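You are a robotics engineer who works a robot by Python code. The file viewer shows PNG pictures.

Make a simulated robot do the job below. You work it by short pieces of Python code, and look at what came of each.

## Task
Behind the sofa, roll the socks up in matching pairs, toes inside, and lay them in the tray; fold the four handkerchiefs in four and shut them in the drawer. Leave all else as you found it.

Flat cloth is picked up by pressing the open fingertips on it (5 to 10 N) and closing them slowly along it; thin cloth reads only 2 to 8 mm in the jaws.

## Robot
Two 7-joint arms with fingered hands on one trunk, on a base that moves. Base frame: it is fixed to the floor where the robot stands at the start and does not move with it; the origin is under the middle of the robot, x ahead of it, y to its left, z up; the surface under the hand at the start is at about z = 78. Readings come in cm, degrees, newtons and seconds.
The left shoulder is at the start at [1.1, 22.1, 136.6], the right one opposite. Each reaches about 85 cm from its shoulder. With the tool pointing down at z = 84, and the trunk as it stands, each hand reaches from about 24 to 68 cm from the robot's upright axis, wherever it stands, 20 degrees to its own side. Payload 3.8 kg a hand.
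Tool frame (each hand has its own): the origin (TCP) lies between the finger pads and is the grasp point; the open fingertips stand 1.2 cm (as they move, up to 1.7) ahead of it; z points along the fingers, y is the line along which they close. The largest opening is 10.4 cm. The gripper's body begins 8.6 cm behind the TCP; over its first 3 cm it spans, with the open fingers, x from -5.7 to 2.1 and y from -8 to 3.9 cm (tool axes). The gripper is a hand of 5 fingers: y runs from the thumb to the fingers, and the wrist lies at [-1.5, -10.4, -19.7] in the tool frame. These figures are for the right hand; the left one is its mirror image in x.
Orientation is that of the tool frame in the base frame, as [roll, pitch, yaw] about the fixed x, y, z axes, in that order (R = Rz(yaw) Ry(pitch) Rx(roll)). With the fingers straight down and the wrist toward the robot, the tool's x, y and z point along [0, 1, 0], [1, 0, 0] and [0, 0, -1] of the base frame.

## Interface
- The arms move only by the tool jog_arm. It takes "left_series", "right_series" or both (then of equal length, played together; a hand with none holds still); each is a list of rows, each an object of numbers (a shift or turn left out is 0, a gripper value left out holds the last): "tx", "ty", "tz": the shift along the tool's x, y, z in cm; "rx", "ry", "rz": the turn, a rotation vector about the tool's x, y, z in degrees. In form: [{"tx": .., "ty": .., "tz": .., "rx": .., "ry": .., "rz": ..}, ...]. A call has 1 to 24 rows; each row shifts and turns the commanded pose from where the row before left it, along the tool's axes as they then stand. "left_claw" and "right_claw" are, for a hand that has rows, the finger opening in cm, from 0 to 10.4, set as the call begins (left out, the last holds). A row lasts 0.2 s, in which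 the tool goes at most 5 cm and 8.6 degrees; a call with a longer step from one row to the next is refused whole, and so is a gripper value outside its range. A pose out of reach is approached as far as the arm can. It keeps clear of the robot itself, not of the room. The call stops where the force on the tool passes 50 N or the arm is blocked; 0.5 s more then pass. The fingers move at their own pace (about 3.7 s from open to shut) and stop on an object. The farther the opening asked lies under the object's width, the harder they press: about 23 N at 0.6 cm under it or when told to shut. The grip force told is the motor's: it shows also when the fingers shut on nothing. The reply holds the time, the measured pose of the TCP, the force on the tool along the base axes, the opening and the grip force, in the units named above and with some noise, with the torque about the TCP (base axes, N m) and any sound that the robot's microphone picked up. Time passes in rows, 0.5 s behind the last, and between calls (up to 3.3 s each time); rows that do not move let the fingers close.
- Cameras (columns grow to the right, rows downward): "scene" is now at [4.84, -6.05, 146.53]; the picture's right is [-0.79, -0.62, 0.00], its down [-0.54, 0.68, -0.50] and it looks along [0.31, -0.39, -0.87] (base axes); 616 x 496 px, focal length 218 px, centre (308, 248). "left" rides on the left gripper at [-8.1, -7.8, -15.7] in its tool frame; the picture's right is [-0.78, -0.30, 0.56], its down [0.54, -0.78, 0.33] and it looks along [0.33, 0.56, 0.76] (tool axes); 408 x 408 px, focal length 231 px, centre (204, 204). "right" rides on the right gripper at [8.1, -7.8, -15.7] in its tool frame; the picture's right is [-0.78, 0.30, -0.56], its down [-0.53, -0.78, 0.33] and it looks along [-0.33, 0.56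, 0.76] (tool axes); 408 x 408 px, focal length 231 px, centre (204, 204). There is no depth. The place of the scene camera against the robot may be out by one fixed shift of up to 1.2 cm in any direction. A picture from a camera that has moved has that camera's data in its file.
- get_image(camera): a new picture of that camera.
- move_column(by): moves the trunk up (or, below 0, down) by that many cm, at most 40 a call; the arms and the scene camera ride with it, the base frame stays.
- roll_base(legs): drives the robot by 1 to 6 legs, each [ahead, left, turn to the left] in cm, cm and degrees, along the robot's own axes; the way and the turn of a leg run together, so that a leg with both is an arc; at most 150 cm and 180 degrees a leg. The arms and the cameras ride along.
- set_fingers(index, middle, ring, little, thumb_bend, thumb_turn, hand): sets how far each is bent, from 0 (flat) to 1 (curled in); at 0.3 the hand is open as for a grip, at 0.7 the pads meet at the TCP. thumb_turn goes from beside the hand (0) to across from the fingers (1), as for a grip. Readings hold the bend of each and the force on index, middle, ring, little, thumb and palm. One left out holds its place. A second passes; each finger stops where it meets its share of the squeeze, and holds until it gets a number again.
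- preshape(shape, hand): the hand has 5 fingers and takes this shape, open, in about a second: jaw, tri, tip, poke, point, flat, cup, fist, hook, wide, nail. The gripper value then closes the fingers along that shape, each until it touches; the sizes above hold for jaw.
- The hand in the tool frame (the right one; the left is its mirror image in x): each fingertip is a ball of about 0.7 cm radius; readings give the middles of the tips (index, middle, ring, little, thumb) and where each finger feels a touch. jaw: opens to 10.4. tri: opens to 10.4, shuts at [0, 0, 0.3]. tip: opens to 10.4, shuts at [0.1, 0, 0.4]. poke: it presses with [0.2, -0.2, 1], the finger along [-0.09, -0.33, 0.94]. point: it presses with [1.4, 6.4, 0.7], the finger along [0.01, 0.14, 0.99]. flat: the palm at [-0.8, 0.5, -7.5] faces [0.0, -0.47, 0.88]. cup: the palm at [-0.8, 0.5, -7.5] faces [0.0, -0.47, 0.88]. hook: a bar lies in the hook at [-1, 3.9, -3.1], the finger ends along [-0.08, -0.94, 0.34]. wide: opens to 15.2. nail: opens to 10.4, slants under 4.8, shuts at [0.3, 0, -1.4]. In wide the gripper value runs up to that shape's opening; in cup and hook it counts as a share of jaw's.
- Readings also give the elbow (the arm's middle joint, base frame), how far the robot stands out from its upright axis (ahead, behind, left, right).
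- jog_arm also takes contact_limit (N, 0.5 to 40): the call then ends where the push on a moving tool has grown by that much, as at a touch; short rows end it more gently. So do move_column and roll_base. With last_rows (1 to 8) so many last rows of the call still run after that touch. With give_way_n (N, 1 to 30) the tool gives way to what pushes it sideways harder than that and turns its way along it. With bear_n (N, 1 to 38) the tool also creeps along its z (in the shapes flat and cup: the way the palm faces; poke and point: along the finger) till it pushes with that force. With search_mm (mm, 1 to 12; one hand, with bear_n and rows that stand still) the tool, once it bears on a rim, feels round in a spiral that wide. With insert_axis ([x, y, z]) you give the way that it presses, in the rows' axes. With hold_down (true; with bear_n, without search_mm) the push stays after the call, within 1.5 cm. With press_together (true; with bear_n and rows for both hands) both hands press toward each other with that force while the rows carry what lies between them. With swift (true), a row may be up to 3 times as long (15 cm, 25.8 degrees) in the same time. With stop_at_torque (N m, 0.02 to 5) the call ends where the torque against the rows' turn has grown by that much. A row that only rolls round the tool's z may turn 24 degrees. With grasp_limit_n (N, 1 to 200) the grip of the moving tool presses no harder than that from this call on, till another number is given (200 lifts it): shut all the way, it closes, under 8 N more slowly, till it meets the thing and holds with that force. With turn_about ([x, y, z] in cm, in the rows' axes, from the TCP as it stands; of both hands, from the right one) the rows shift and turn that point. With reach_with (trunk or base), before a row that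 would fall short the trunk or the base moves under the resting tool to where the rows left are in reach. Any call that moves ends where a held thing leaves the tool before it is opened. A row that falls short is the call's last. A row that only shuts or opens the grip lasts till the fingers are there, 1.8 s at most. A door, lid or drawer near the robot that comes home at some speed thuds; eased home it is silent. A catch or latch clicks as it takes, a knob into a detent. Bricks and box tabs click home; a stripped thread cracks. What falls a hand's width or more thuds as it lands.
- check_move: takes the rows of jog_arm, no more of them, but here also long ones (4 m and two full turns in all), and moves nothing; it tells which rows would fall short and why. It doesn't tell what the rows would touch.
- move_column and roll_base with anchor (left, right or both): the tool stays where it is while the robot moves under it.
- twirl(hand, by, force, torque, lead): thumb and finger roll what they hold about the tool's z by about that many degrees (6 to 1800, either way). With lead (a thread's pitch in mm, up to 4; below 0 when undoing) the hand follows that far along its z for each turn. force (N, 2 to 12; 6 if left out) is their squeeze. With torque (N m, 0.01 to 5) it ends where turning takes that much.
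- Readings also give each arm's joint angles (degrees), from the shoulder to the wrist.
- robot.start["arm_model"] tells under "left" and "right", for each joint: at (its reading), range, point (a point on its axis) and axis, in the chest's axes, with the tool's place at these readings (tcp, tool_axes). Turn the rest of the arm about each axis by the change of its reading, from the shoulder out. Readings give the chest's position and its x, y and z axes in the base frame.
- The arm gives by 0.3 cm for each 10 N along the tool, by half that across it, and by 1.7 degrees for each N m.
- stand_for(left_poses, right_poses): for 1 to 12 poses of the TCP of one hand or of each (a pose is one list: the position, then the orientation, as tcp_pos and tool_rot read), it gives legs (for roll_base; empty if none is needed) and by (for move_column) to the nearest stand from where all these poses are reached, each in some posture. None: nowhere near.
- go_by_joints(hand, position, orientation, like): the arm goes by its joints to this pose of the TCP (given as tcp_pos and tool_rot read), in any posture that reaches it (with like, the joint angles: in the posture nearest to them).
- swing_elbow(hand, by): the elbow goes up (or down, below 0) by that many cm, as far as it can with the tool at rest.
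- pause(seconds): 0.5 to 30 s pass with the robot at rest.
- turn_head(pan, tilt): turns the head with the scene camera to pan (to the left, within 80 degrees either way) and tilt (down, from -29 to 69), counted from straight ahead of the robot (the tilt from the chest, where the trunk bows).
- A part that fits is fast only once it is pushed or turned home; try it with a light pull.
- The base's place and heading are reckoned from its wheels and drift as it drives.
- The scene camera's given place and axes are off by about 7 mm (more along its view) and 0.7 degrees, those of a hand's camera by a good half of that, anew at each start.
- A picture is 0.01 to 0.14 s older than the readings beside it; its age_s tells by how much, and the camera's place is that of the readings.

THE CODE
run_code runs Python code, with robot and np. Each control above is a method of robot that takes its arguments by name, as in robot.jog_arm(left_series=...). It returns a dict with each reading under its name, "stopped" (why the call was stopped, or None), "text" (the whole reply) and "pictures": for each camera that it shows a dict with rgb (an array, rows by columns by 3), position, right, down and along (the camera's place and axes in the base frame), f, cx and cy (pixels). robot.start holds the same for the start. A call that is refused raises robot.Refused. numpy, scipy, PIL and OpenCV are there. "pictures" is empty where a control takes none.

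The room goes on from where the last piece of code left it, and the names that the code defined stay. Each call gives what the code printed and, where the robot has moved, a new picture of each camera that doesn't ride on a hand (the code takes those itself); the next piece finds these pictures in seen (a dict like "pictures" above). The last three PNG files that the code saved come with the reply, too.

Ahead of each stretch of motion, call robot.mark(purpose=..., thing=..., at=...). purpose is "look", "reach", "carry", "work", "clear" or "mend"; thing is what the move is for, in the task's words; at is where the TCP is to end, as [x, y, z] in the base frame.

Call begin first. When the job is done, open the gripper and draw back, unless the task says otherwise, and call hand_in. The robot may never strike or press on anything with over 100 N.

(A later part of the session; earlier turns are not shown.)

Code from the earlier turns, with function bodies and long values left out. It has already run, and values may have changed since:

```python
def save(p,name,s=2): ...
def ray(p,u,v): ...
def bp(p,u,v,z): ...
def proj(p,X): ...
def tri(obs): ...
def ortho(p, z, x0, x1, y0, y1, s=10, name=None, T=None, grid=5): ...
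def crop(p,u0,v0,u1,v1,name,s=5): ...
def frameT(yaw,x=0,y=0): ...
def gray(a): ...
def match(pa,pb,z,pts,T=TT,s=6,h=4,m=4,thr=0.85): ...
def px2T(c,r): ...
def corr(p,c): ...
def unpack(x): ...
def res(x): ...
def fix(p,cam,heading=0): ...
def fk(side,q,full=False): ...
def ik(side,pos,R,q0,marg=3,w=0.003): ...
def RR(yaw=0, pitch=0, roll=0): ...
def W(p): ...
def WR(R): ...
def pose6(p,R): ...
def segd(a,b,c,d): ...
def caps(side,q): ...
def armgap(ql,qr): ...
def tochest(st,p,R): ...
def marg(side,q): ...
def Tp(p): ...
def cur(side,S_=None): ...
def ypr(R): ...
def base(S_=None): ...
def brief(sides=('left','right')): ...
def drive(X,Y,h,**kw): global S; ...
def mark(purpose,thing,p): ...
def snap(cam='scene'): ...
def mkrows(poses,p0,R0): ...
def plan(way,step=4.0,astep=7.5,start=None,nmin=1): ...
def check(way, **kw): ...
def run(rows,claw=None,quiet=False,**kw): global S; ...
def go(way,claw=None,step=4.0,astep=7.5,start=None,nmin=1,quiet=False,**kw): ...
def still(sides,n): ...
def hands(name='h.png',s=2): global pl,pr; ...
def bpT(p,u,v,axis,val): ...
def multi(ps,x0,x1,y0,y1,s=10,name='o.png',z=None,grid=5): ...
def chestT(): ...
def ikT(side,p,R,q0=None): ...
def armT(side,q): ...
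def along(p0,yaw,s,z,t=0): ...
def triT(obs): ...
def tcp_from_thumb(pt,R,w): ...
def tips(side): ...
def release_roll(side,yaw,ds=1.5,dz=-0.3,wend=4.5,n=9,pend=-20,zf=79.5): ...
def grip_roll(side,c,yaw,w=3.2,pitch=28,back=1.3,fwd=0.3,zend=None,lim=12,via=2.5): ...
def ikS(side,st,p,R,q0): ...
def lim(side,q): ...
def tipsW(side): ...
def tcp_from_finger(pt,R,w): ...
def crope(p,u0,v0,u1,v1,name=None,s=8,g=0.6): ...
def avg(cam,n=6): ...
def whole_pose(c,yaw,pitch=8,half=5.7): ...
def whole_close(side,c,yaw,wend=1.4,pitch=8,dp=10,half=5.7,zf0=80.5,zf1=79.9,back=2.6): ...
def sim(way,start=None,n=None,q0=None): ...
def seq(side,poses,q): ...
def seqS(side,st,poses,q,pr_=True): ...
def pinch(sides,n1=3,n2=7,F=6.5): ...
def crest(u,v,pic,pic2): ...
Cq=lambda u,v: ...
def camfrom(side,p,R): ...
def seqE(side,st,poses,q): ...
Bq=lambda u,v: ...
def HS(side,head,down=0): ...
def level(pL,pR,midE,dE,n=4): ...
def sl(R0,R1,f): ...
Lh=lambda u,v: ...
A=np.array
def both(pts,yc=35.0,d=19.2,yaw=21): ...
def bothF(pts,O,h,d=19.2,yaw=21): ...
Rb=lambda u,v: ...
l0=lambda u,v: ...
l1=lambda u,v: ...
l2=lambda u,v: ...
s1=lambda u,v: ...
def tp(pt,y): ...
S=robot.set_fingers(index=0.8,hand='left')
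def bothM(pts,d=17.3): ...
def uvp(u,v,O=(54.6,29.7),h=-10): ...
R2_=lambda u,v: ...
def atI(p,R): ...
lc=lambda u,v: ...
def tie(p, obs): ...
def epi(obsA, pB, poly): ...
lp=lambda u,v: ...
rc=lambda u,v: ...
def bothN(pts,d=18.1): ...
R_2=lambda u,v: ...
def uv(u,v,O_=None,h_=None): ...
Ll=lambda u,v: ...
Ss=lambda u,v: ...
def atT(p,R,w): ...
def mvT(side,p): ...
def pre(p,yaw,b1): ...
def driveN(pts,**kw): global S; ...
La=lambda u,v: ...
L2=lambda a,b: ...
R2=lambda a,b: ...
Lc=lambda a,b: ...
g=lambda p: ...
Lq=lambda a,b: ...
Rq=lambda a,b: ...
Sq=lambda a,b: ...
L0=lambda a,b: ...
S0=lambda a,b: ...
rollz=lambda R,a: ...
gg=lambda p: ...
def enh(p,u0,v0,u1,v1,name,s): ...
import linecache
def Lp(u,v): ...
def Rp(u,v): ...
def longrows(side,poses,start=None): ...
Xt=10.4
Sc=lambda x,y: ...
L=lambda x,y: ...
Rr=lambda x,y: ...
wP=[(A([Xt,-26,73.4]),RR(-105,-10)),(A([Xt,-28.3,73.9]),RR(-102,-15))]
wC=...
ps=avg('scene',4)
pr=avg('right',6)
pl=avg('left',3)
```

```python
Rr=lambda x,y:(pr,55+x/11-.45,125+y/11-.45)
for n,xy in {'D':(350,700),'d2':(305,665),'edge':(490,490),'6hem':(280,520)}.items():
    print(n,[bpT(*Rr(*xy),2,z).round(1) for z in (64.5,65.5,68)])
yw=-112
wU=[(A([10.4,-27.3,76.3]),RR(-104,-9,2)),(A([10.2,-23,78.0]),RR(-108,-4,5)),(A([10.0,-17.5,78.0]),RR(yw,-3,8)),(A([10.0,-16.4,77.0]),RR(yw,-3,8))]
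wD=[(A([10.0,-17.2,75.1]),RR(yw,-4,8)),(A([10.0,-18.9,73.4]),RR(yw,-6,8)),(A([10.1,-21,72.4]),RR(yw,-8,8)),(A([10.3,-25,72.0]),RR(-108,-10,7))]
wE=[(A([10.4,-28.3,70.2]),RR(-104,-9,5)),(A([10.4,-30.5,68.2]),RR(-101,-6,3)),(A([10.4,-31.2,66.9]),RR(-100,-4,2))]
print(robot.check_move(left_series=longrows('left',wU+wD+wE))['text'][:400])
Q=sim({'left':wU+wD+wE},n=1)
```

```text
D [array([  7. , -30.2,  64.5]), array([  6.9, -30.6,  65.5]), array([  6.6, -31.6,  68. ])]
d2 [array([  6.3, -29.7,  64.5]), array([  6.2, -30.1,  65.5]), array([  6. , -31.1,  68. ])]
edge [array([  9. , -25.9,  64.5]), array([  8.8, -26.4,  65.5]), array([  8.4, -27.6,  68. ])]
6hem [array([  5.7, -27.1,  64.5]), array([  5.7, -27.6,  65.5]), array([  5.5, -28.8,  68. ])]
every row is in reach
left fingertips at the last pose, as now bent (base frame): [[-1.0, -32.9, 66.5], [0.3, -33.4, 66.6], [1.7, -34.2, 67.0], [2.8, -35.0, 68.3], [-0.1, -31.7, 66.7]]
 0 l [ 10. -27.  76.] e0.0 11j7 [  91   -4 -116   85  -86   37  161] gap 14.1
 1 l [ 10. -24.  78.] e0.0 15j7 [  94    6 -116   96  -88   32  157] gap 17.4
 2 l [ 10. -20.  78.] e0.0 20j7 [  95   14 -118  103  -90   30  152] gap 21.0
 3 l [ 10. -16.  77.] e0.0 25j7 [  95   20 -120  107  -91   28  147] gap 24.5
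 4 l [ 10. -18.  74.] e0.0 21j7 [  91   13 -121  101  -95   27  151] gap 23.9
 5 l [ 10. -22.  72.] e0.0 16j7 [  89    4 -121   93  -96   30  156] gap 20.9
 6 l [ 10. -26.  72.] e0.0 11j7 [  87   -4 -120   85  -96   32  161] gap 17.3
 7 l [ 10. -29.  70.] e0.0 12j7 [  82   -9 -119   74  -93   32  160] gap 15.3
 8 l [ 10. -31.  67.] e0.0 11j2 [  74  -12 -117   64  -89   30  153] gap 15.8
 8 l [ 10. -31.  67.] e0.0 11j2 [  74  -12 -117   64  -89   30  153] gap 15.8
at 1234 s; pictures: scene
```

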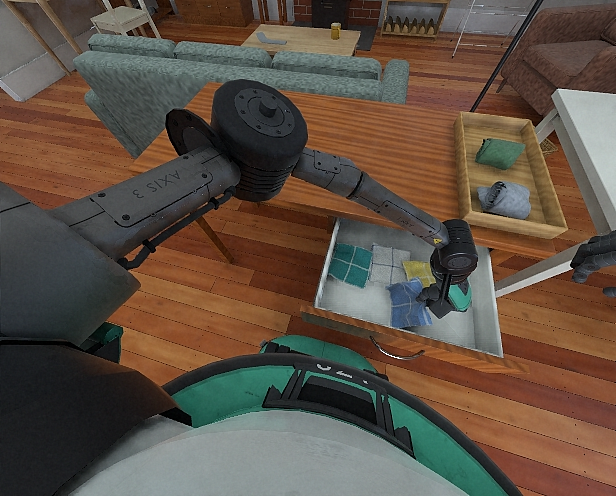

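```python
mark('mend','blue handkerchief (corner would tuck under)',(10.4,-31.2,66.9))
go({'left':wU},step=2.2,astep=5)
print(S['left_fingertips'])
ps=avg('scene',4);hands();pr=avg('right',5);pl=avg('left',3)
enh(ps,335,245,415,325,'s.png',11);enh(pr,60,60,180,180,'r.png',8)
```

```text
t 1235.5 stopped: None base [-23.   -8.2   0.3] chest [-22.1  -8.2 116.6] bow 7.2
  left [  9.91 -16.34  77.12] ypr [-112.1   -3.     7.7] F [-0.4 -0.3 -0.1] w 0.0 g 13.8 ff [0.0, 0.0, 0.0, 0.0, 0.1, 0.0] q [88, 23, -113, 107, -95, 34, 147]
  ! left joints allow a turn about the tool's z of: [290.0, -10.0]
[[-0.19, 0.27, 0.44], [1.3, -0.01, 0.4], [2.8, -0.02, 0.03], [4.15, 0.1, -1.15], [-0.04, -1.14, 0.32]]
at 1237 s; pictures: scene, h.png, s.png, r.png
```

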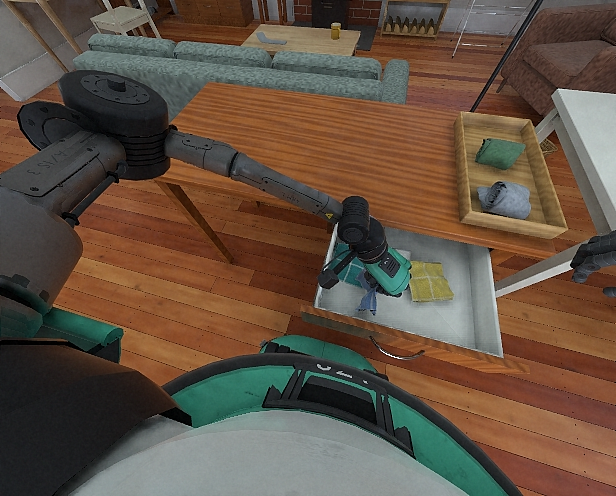

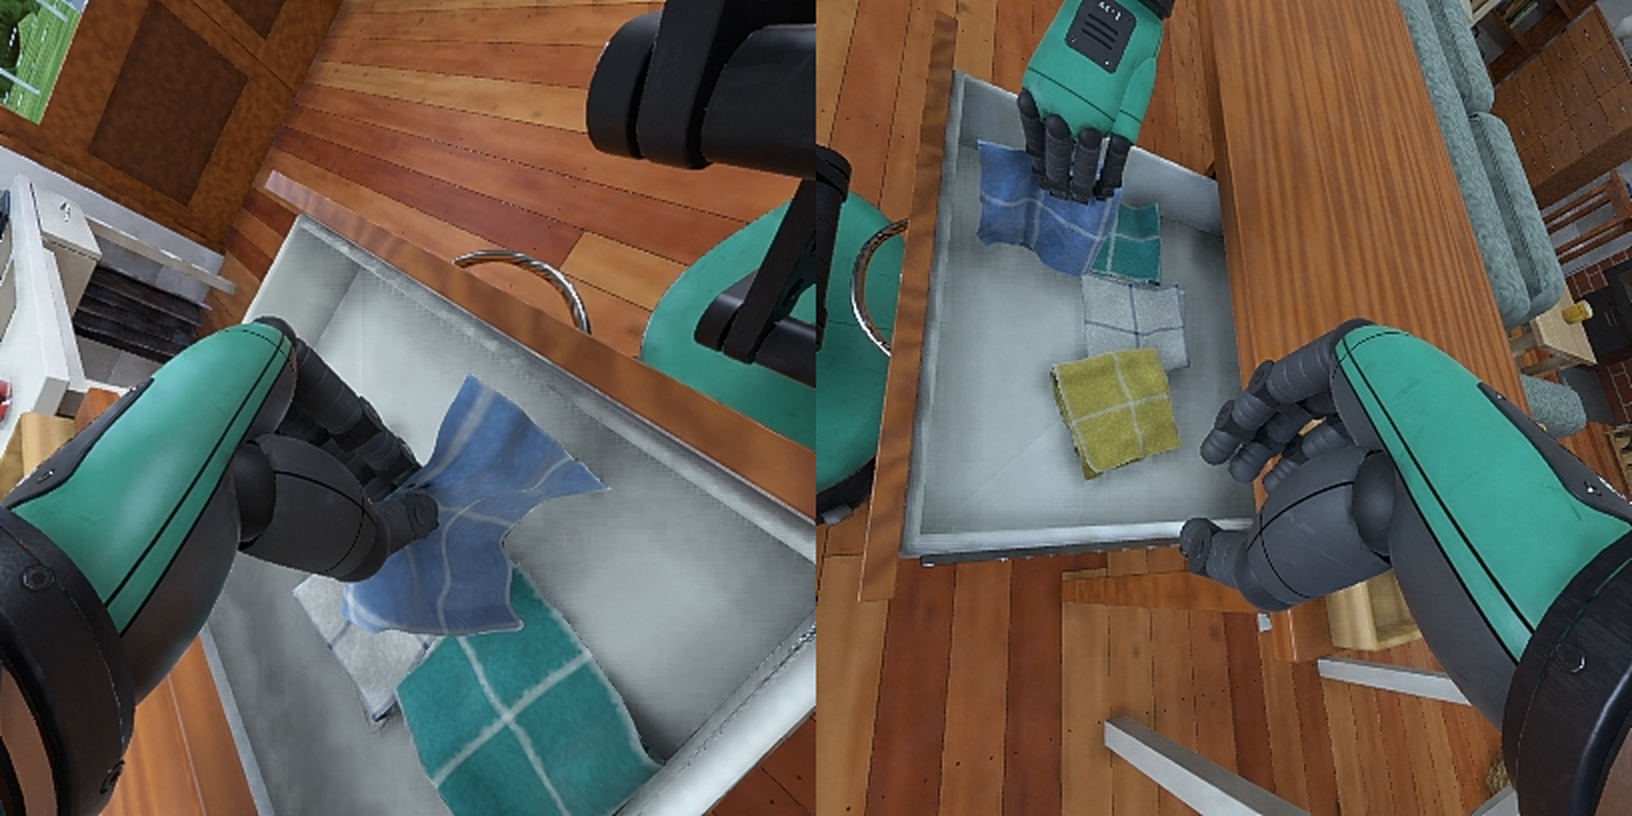

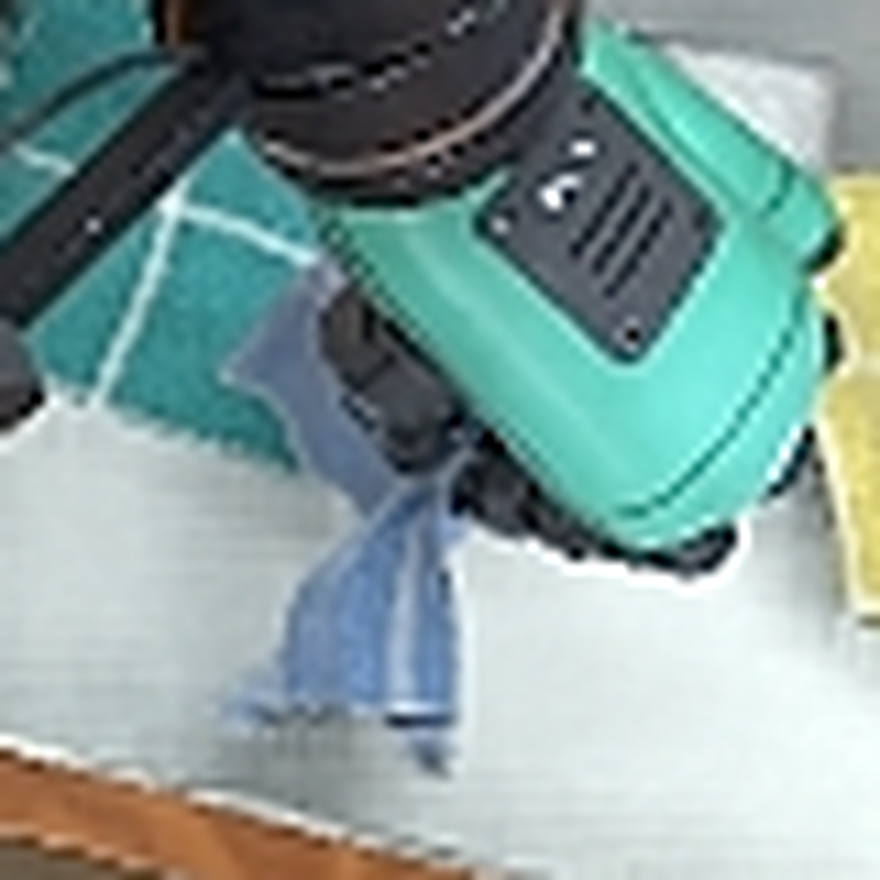

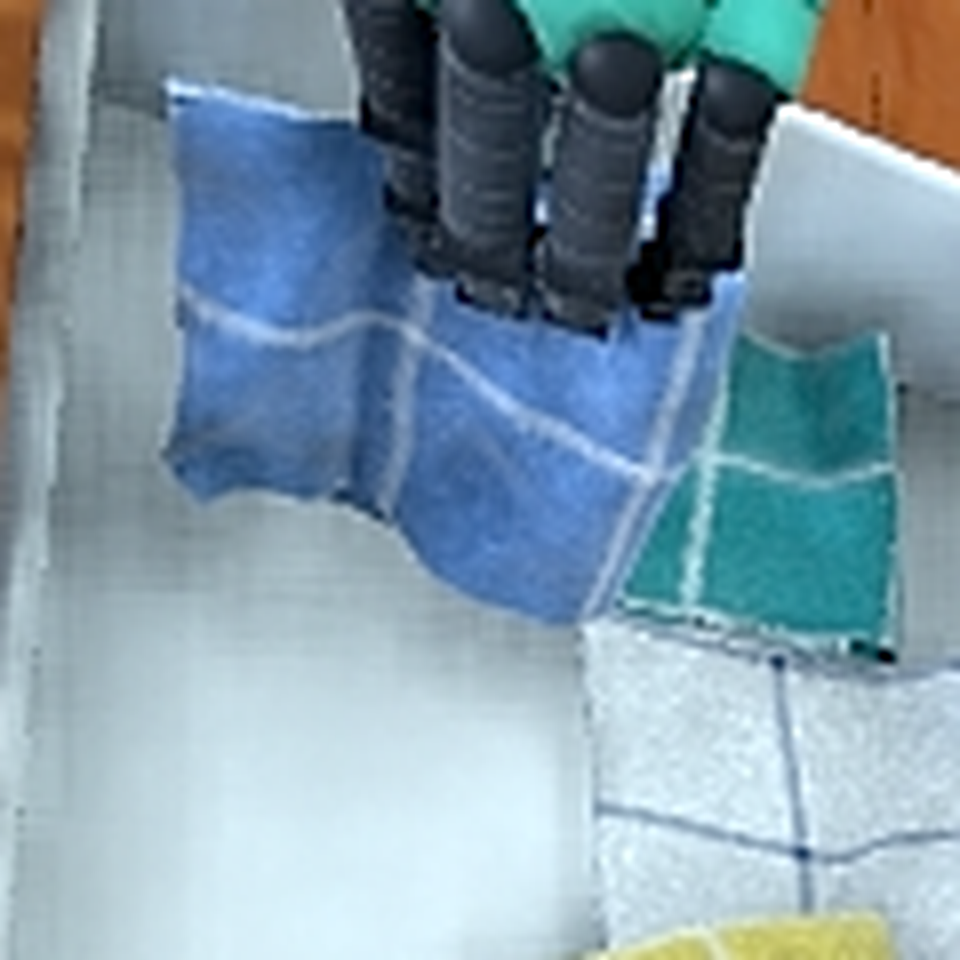

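```python
print(triT([(ps,335+437/11-.45,245+770/11-.45),(pr,60+198/8-.44,60+500/8-.44)]))
mark('carry','blue handkerchief',(10.4,-31.2,66.9))
wD=[(A([10.0,-17.3,75.2]),RR(yw,-4,8)),(A([10.0,-19.0,73.6]),RR(yw,-6,8)),(A([10.1,-21.2,72.5]),RR(yw,-8,8)),(A([10.2,-24.2,71.9]),RR(-110,-10,8))]
go({'left':wD},step=1.0,astep=4)
ps=avg('scene',4);hands();pr=avg('right',6);pl=avg('left',3)
enh(pr,58,110,158,180,'r.png',12);multi([pl,ps],0,22,-36,-10,s=28,name='o.png',z=64.7)
```

```text
(array([  5.55, -18.  ,  67.22]), np.float64(0.2))
t 1240.0 stopped: None base [-23.   -8.2   0.3] chest [-22.1  -8.3 116.6] bow 7.2
  left [ 10.25 -24.22  71.83] ypr [-109.9  -10.1    7.9] F [-0.5 -0.1  0. ] w 0.0 g 13.9 ff [0.0, 0.0, 0.1, 0.1, 0.0, 0.0] q [77, 4, -109, 88, -107, 42, 156]
  ! left joints allow a turn about the tool's z of: [70.0, -10.0]
at 1240 s; pictures: scene, h.png, r.png, o.png
```

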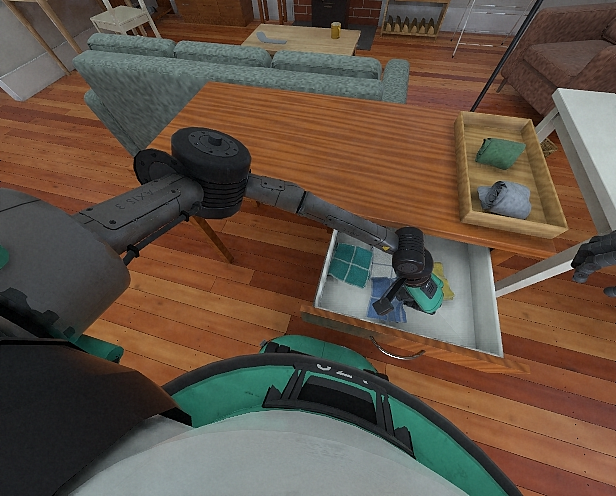

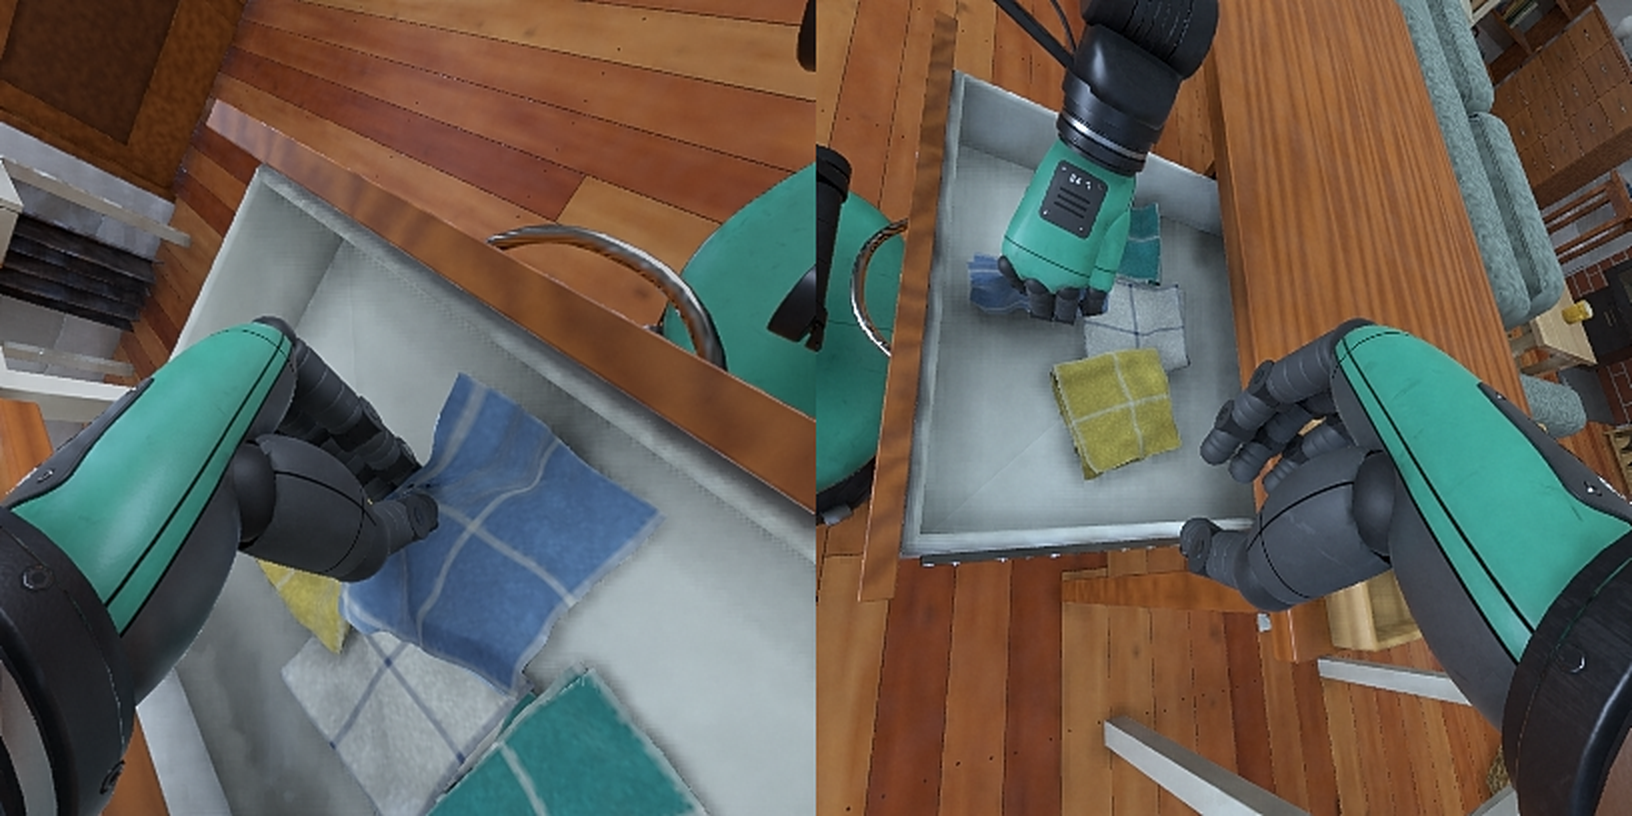

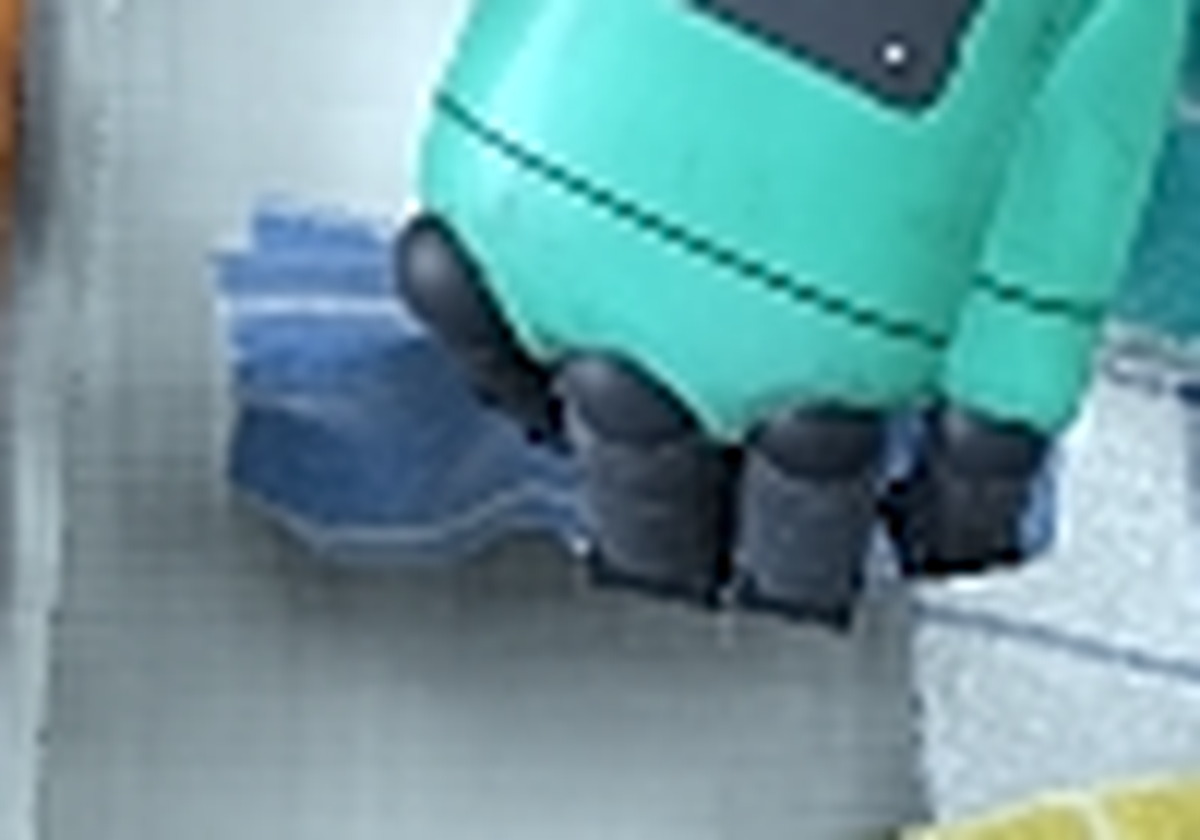

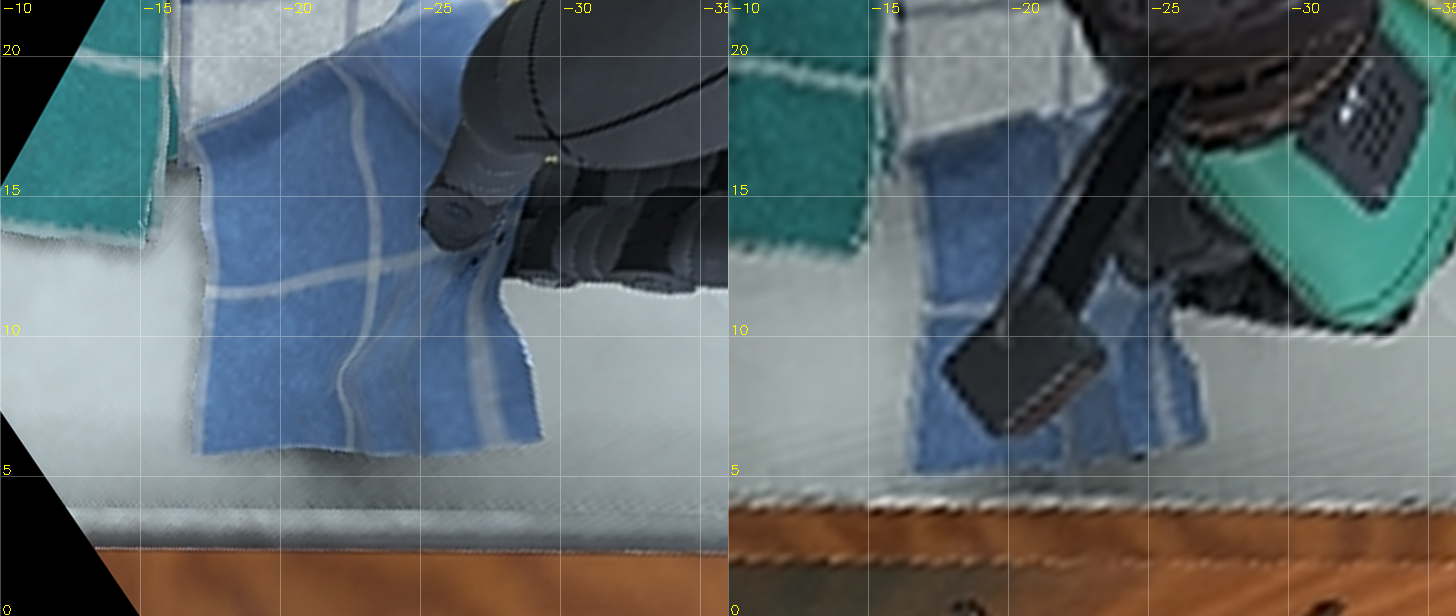

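```python
wE=[(A([10.3,-27.4,71.5]),RR(-108,-12,7)),(A([10.4,-29.8,69.9]),RR(-106,-10,5))]
wF=[(A([10.4,-31.1,68.2]),RR(-104,-6,4)),(A([10.4,-31.5,67.0]),RR(-103,-3,3))]
print(robot.check_move(left_series=plan({'left':wE+wF},1.0,4)['left'])['text'][:100])
go({'left':wE+wF},step=1.0,astep=4,contact_limit=5)
ps=avg('scene',4);hands();pr=avg('right',6);pl=avg('left',3)
enh(pr,55,130,165,210,'r.png',11);multi([pl,ps],0,22,-38,-12,s=28,name='o.png',z=64.9)
```

```text
every row is in reach
left fingertips at the last pose, as now bent (base frame): [[-1.1, -33.3, 66.
t 1244.5 stopped: None base [-23.   -8.2   0.3] chest [-22.1  -8.2 116.6] bow 7.2
  left [ 10.46 -31.47  66.98] ypr [-102.9   -3.1    3.1] F [0. 0. 0.] w 0.0 g 14.7 ff [0.0, 0.1, 0.1, 0.0, 0.1, 0.0] q [57, -7, -93, 64, -111, 45, 144]
  ! left joints allow a turn about the tool's z of: [30.0, -30.0]
at 1245 s; pictures: scene, h.png, r.png, o.png
```

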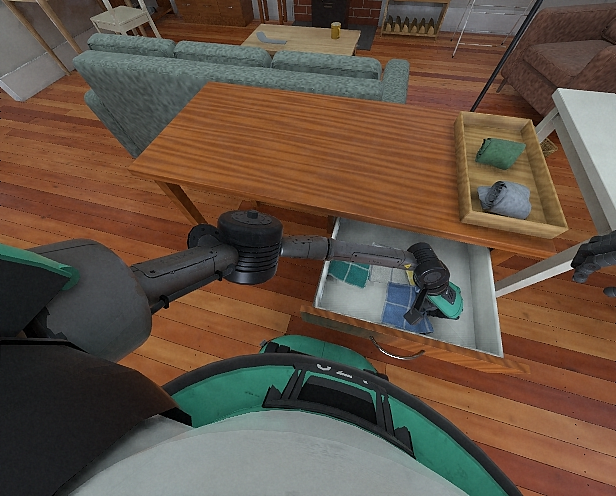

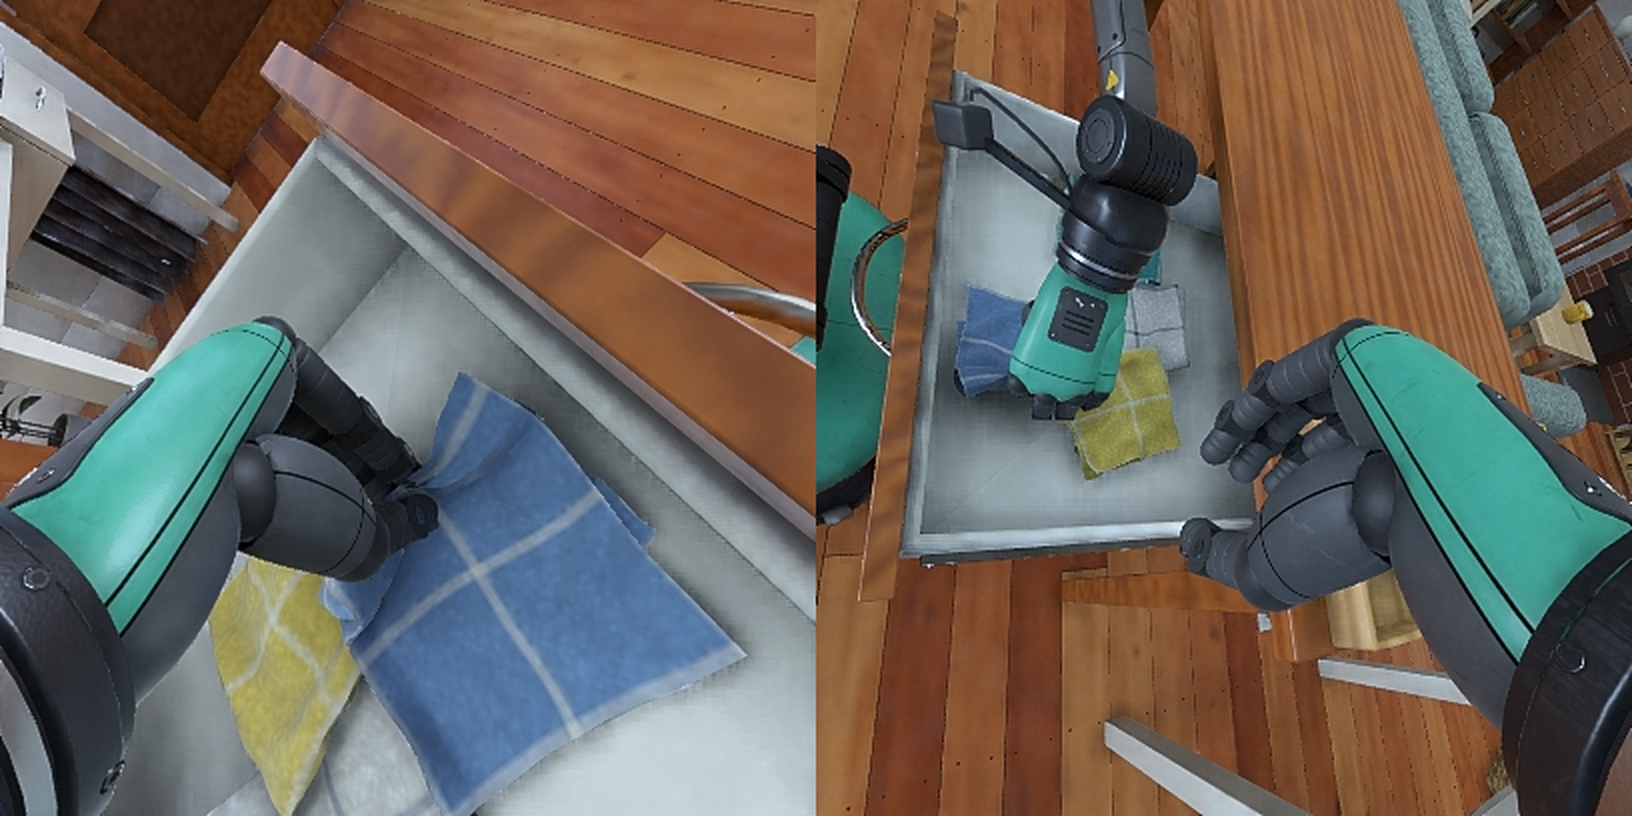

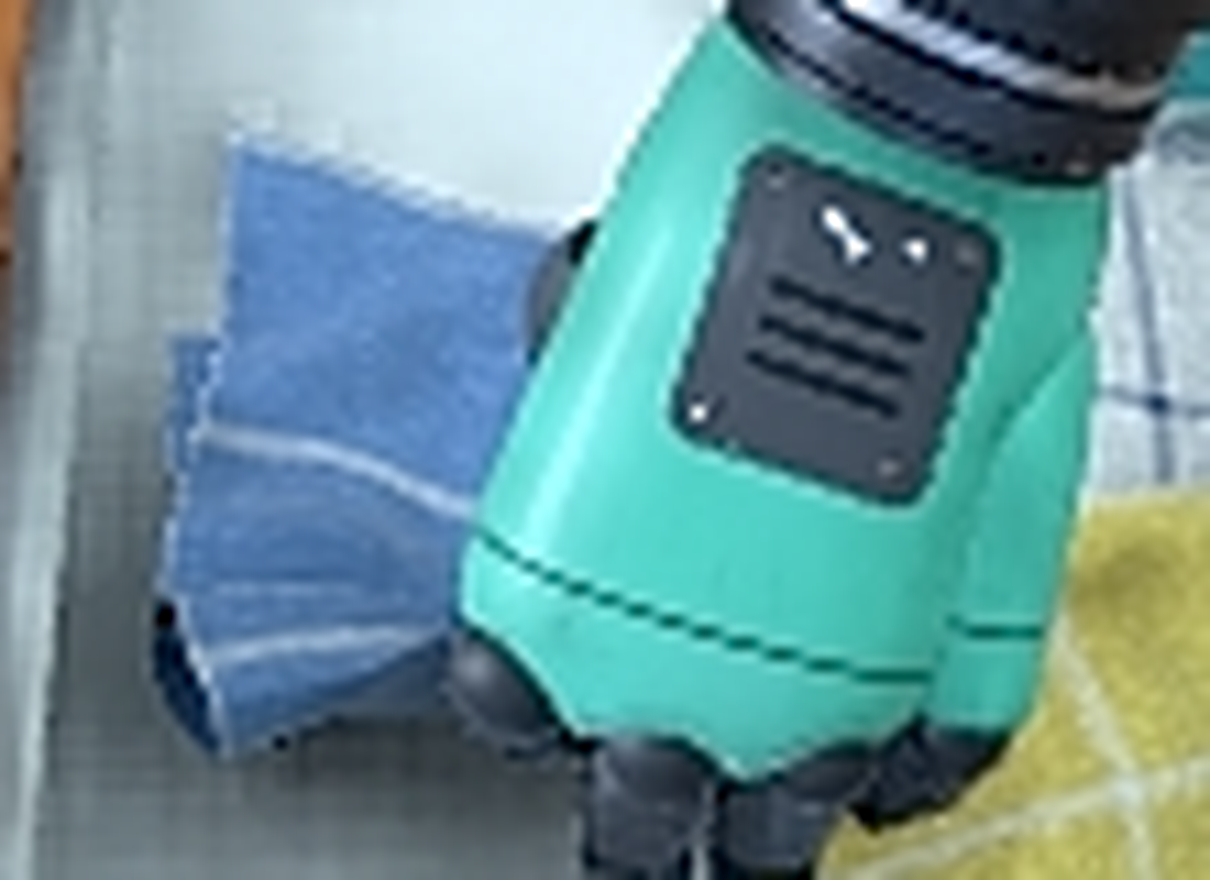

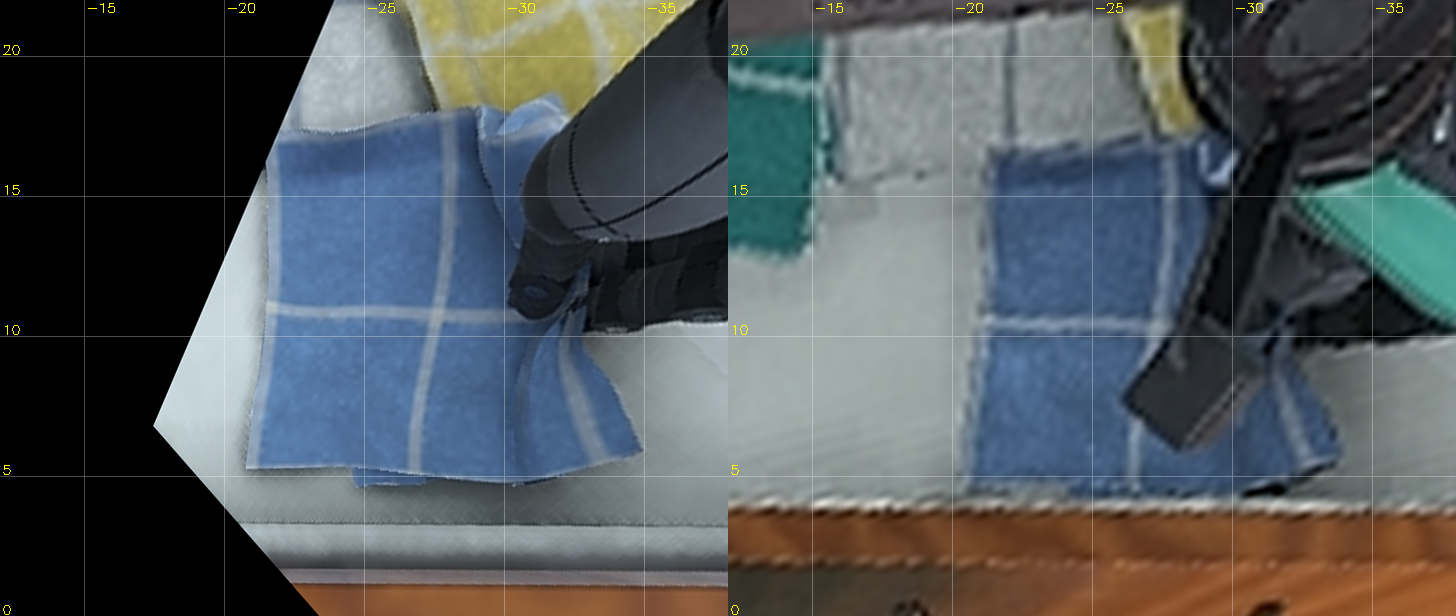

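```python
pl=avg('left',10);pr=avg('right',10)
enh(pl,280,225,345,290,'l.png',15);enh(pr,62,148,102,203,'r.png',18)
```

```text
at 1245 s; pictures: l.png, r.png
```

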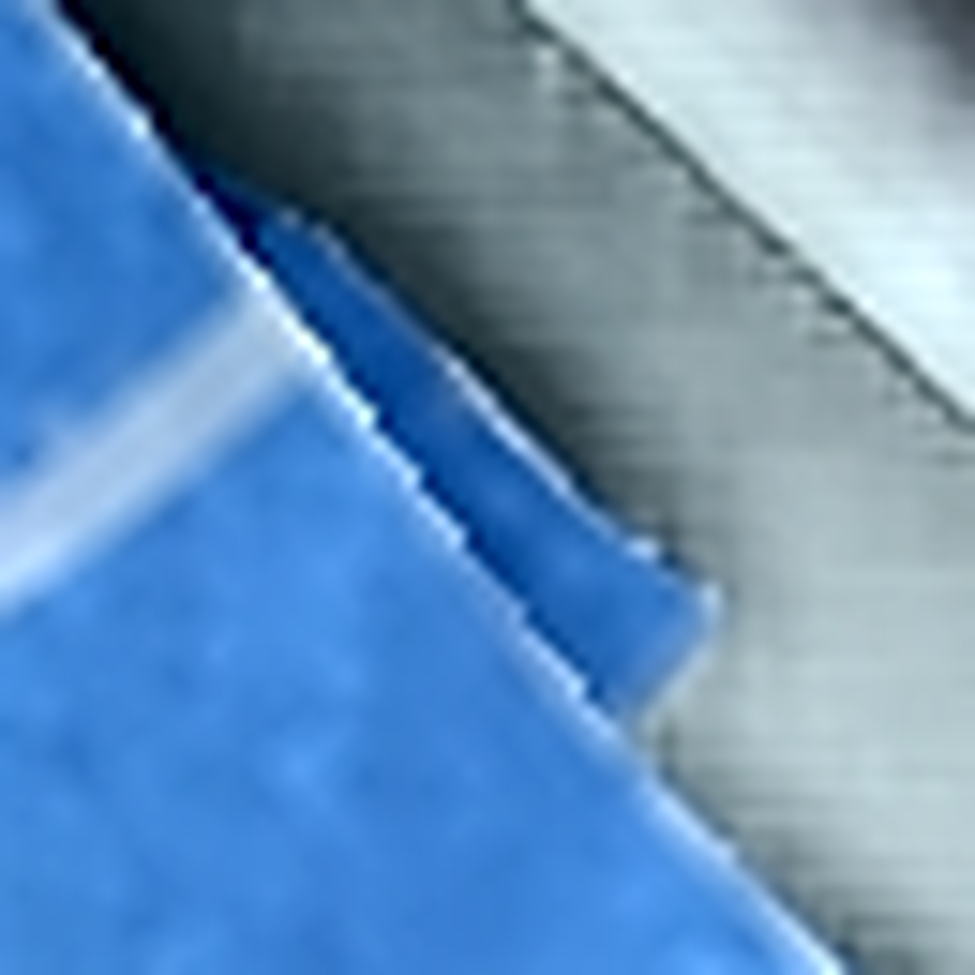

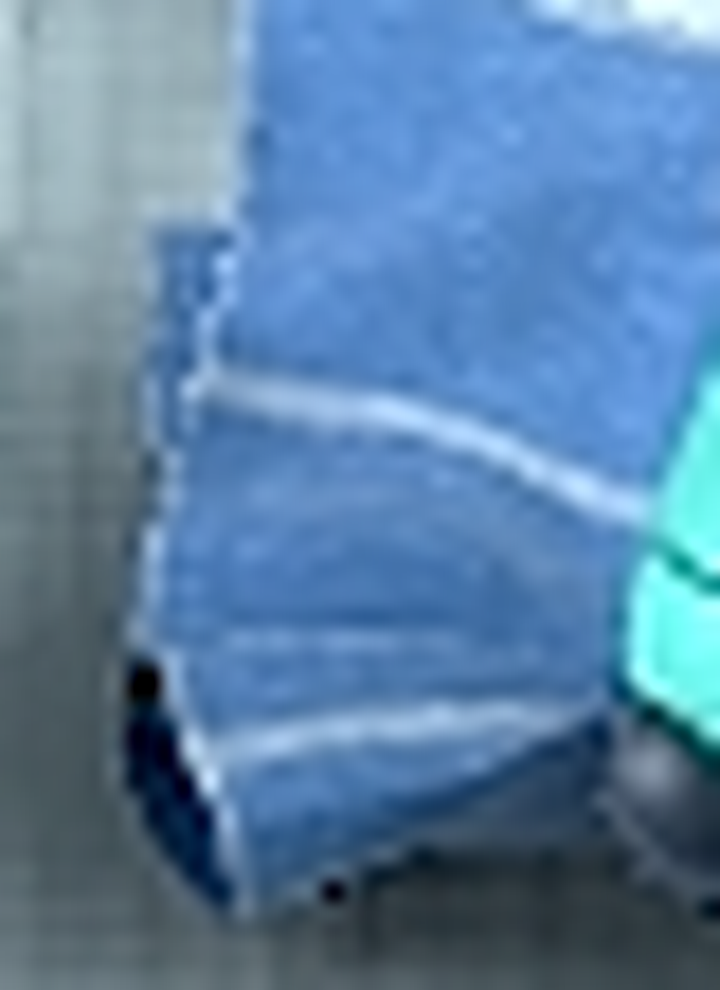

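```python
yw=-112
wU=[(A([10.3,-29.8,70.0]),RR(-105,-4,3)),(A([10.2,-27.8,73.5]),RR(-108,-3,3)),(A([10.1,-28.2,77.0]),RR(-111,0,3)),(A([10.0,-31.0,77.6]),RR(yw,2,3))]
wD=[(A([10.0,-30.6,75.4]),RR(yw,3,3)),(A([10.0,-28.6,74.4]),RR(yw,5,3)),(A([10.0,-25,74.0]),RR(yw,8,3)),(A([10.0,-22,73.5]),RR(-110,10,3))]
wE=[(A([10.1,-19,71.6]),RR(-108,12,2)),(A([10.2,-16.7,69.2]),RR(-105,12,1)),(A([10.2,-15.5,67.1]),RR(-103,12,0))]
print(robot.check_move(left_series=longrows('left',wU+wD+wE))['text'][:300])
mark('mend','blue handkerchief (corners 3.7 cm apart)',(10.2,-15.5,67.1))
go({'left':wU},step=1.8,astep=5)
print(S['left_fingertips'])
ps=avg('scene',4);hands();pr=avg('right',5);pl=avg('left',3)
enh(ps,375,250,465,335,'s.png',10);enh(pr,55,130,185,250,'r.png',8)
```

```text
every row is in reach
left fingertips at the last pose, as now bent (base frame): [[4.0, -18.3, 66.8], [5.3, -18.8, 66.7], [6.7, -19.6, 67.1], [8.0, -20.2, 68.3], [5.0, -17.1, 66.6]]
t 1246.9 stopped: None base [-23.   -8.2   0.3] chest [-22.   -8.2 116.6] bow 7.2
  left [ 10.05 -31.05  77.66] ypr [-111.9    2.     2.9] F [-0.5 -0.2  0.3] w 0.0 g 13.7 ff [0.0, 0.0, 0.0, 0.0, 0.0, 0.0] q [64, 0, -86, 80, -102, 54, 139]
  ! left joints allow a turn about the tool's z of: [50.0, -20.0]
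[[-0.19, 0.27, 0.44], [1.3, -0.01, 0.4], [2.8, -0.02, 0.03], [4.15, 0.1, -1.15], [-0.04, -1.14, 0.32]]
at 1249 s; pictures: scene, h.png, s.png, r.png
```

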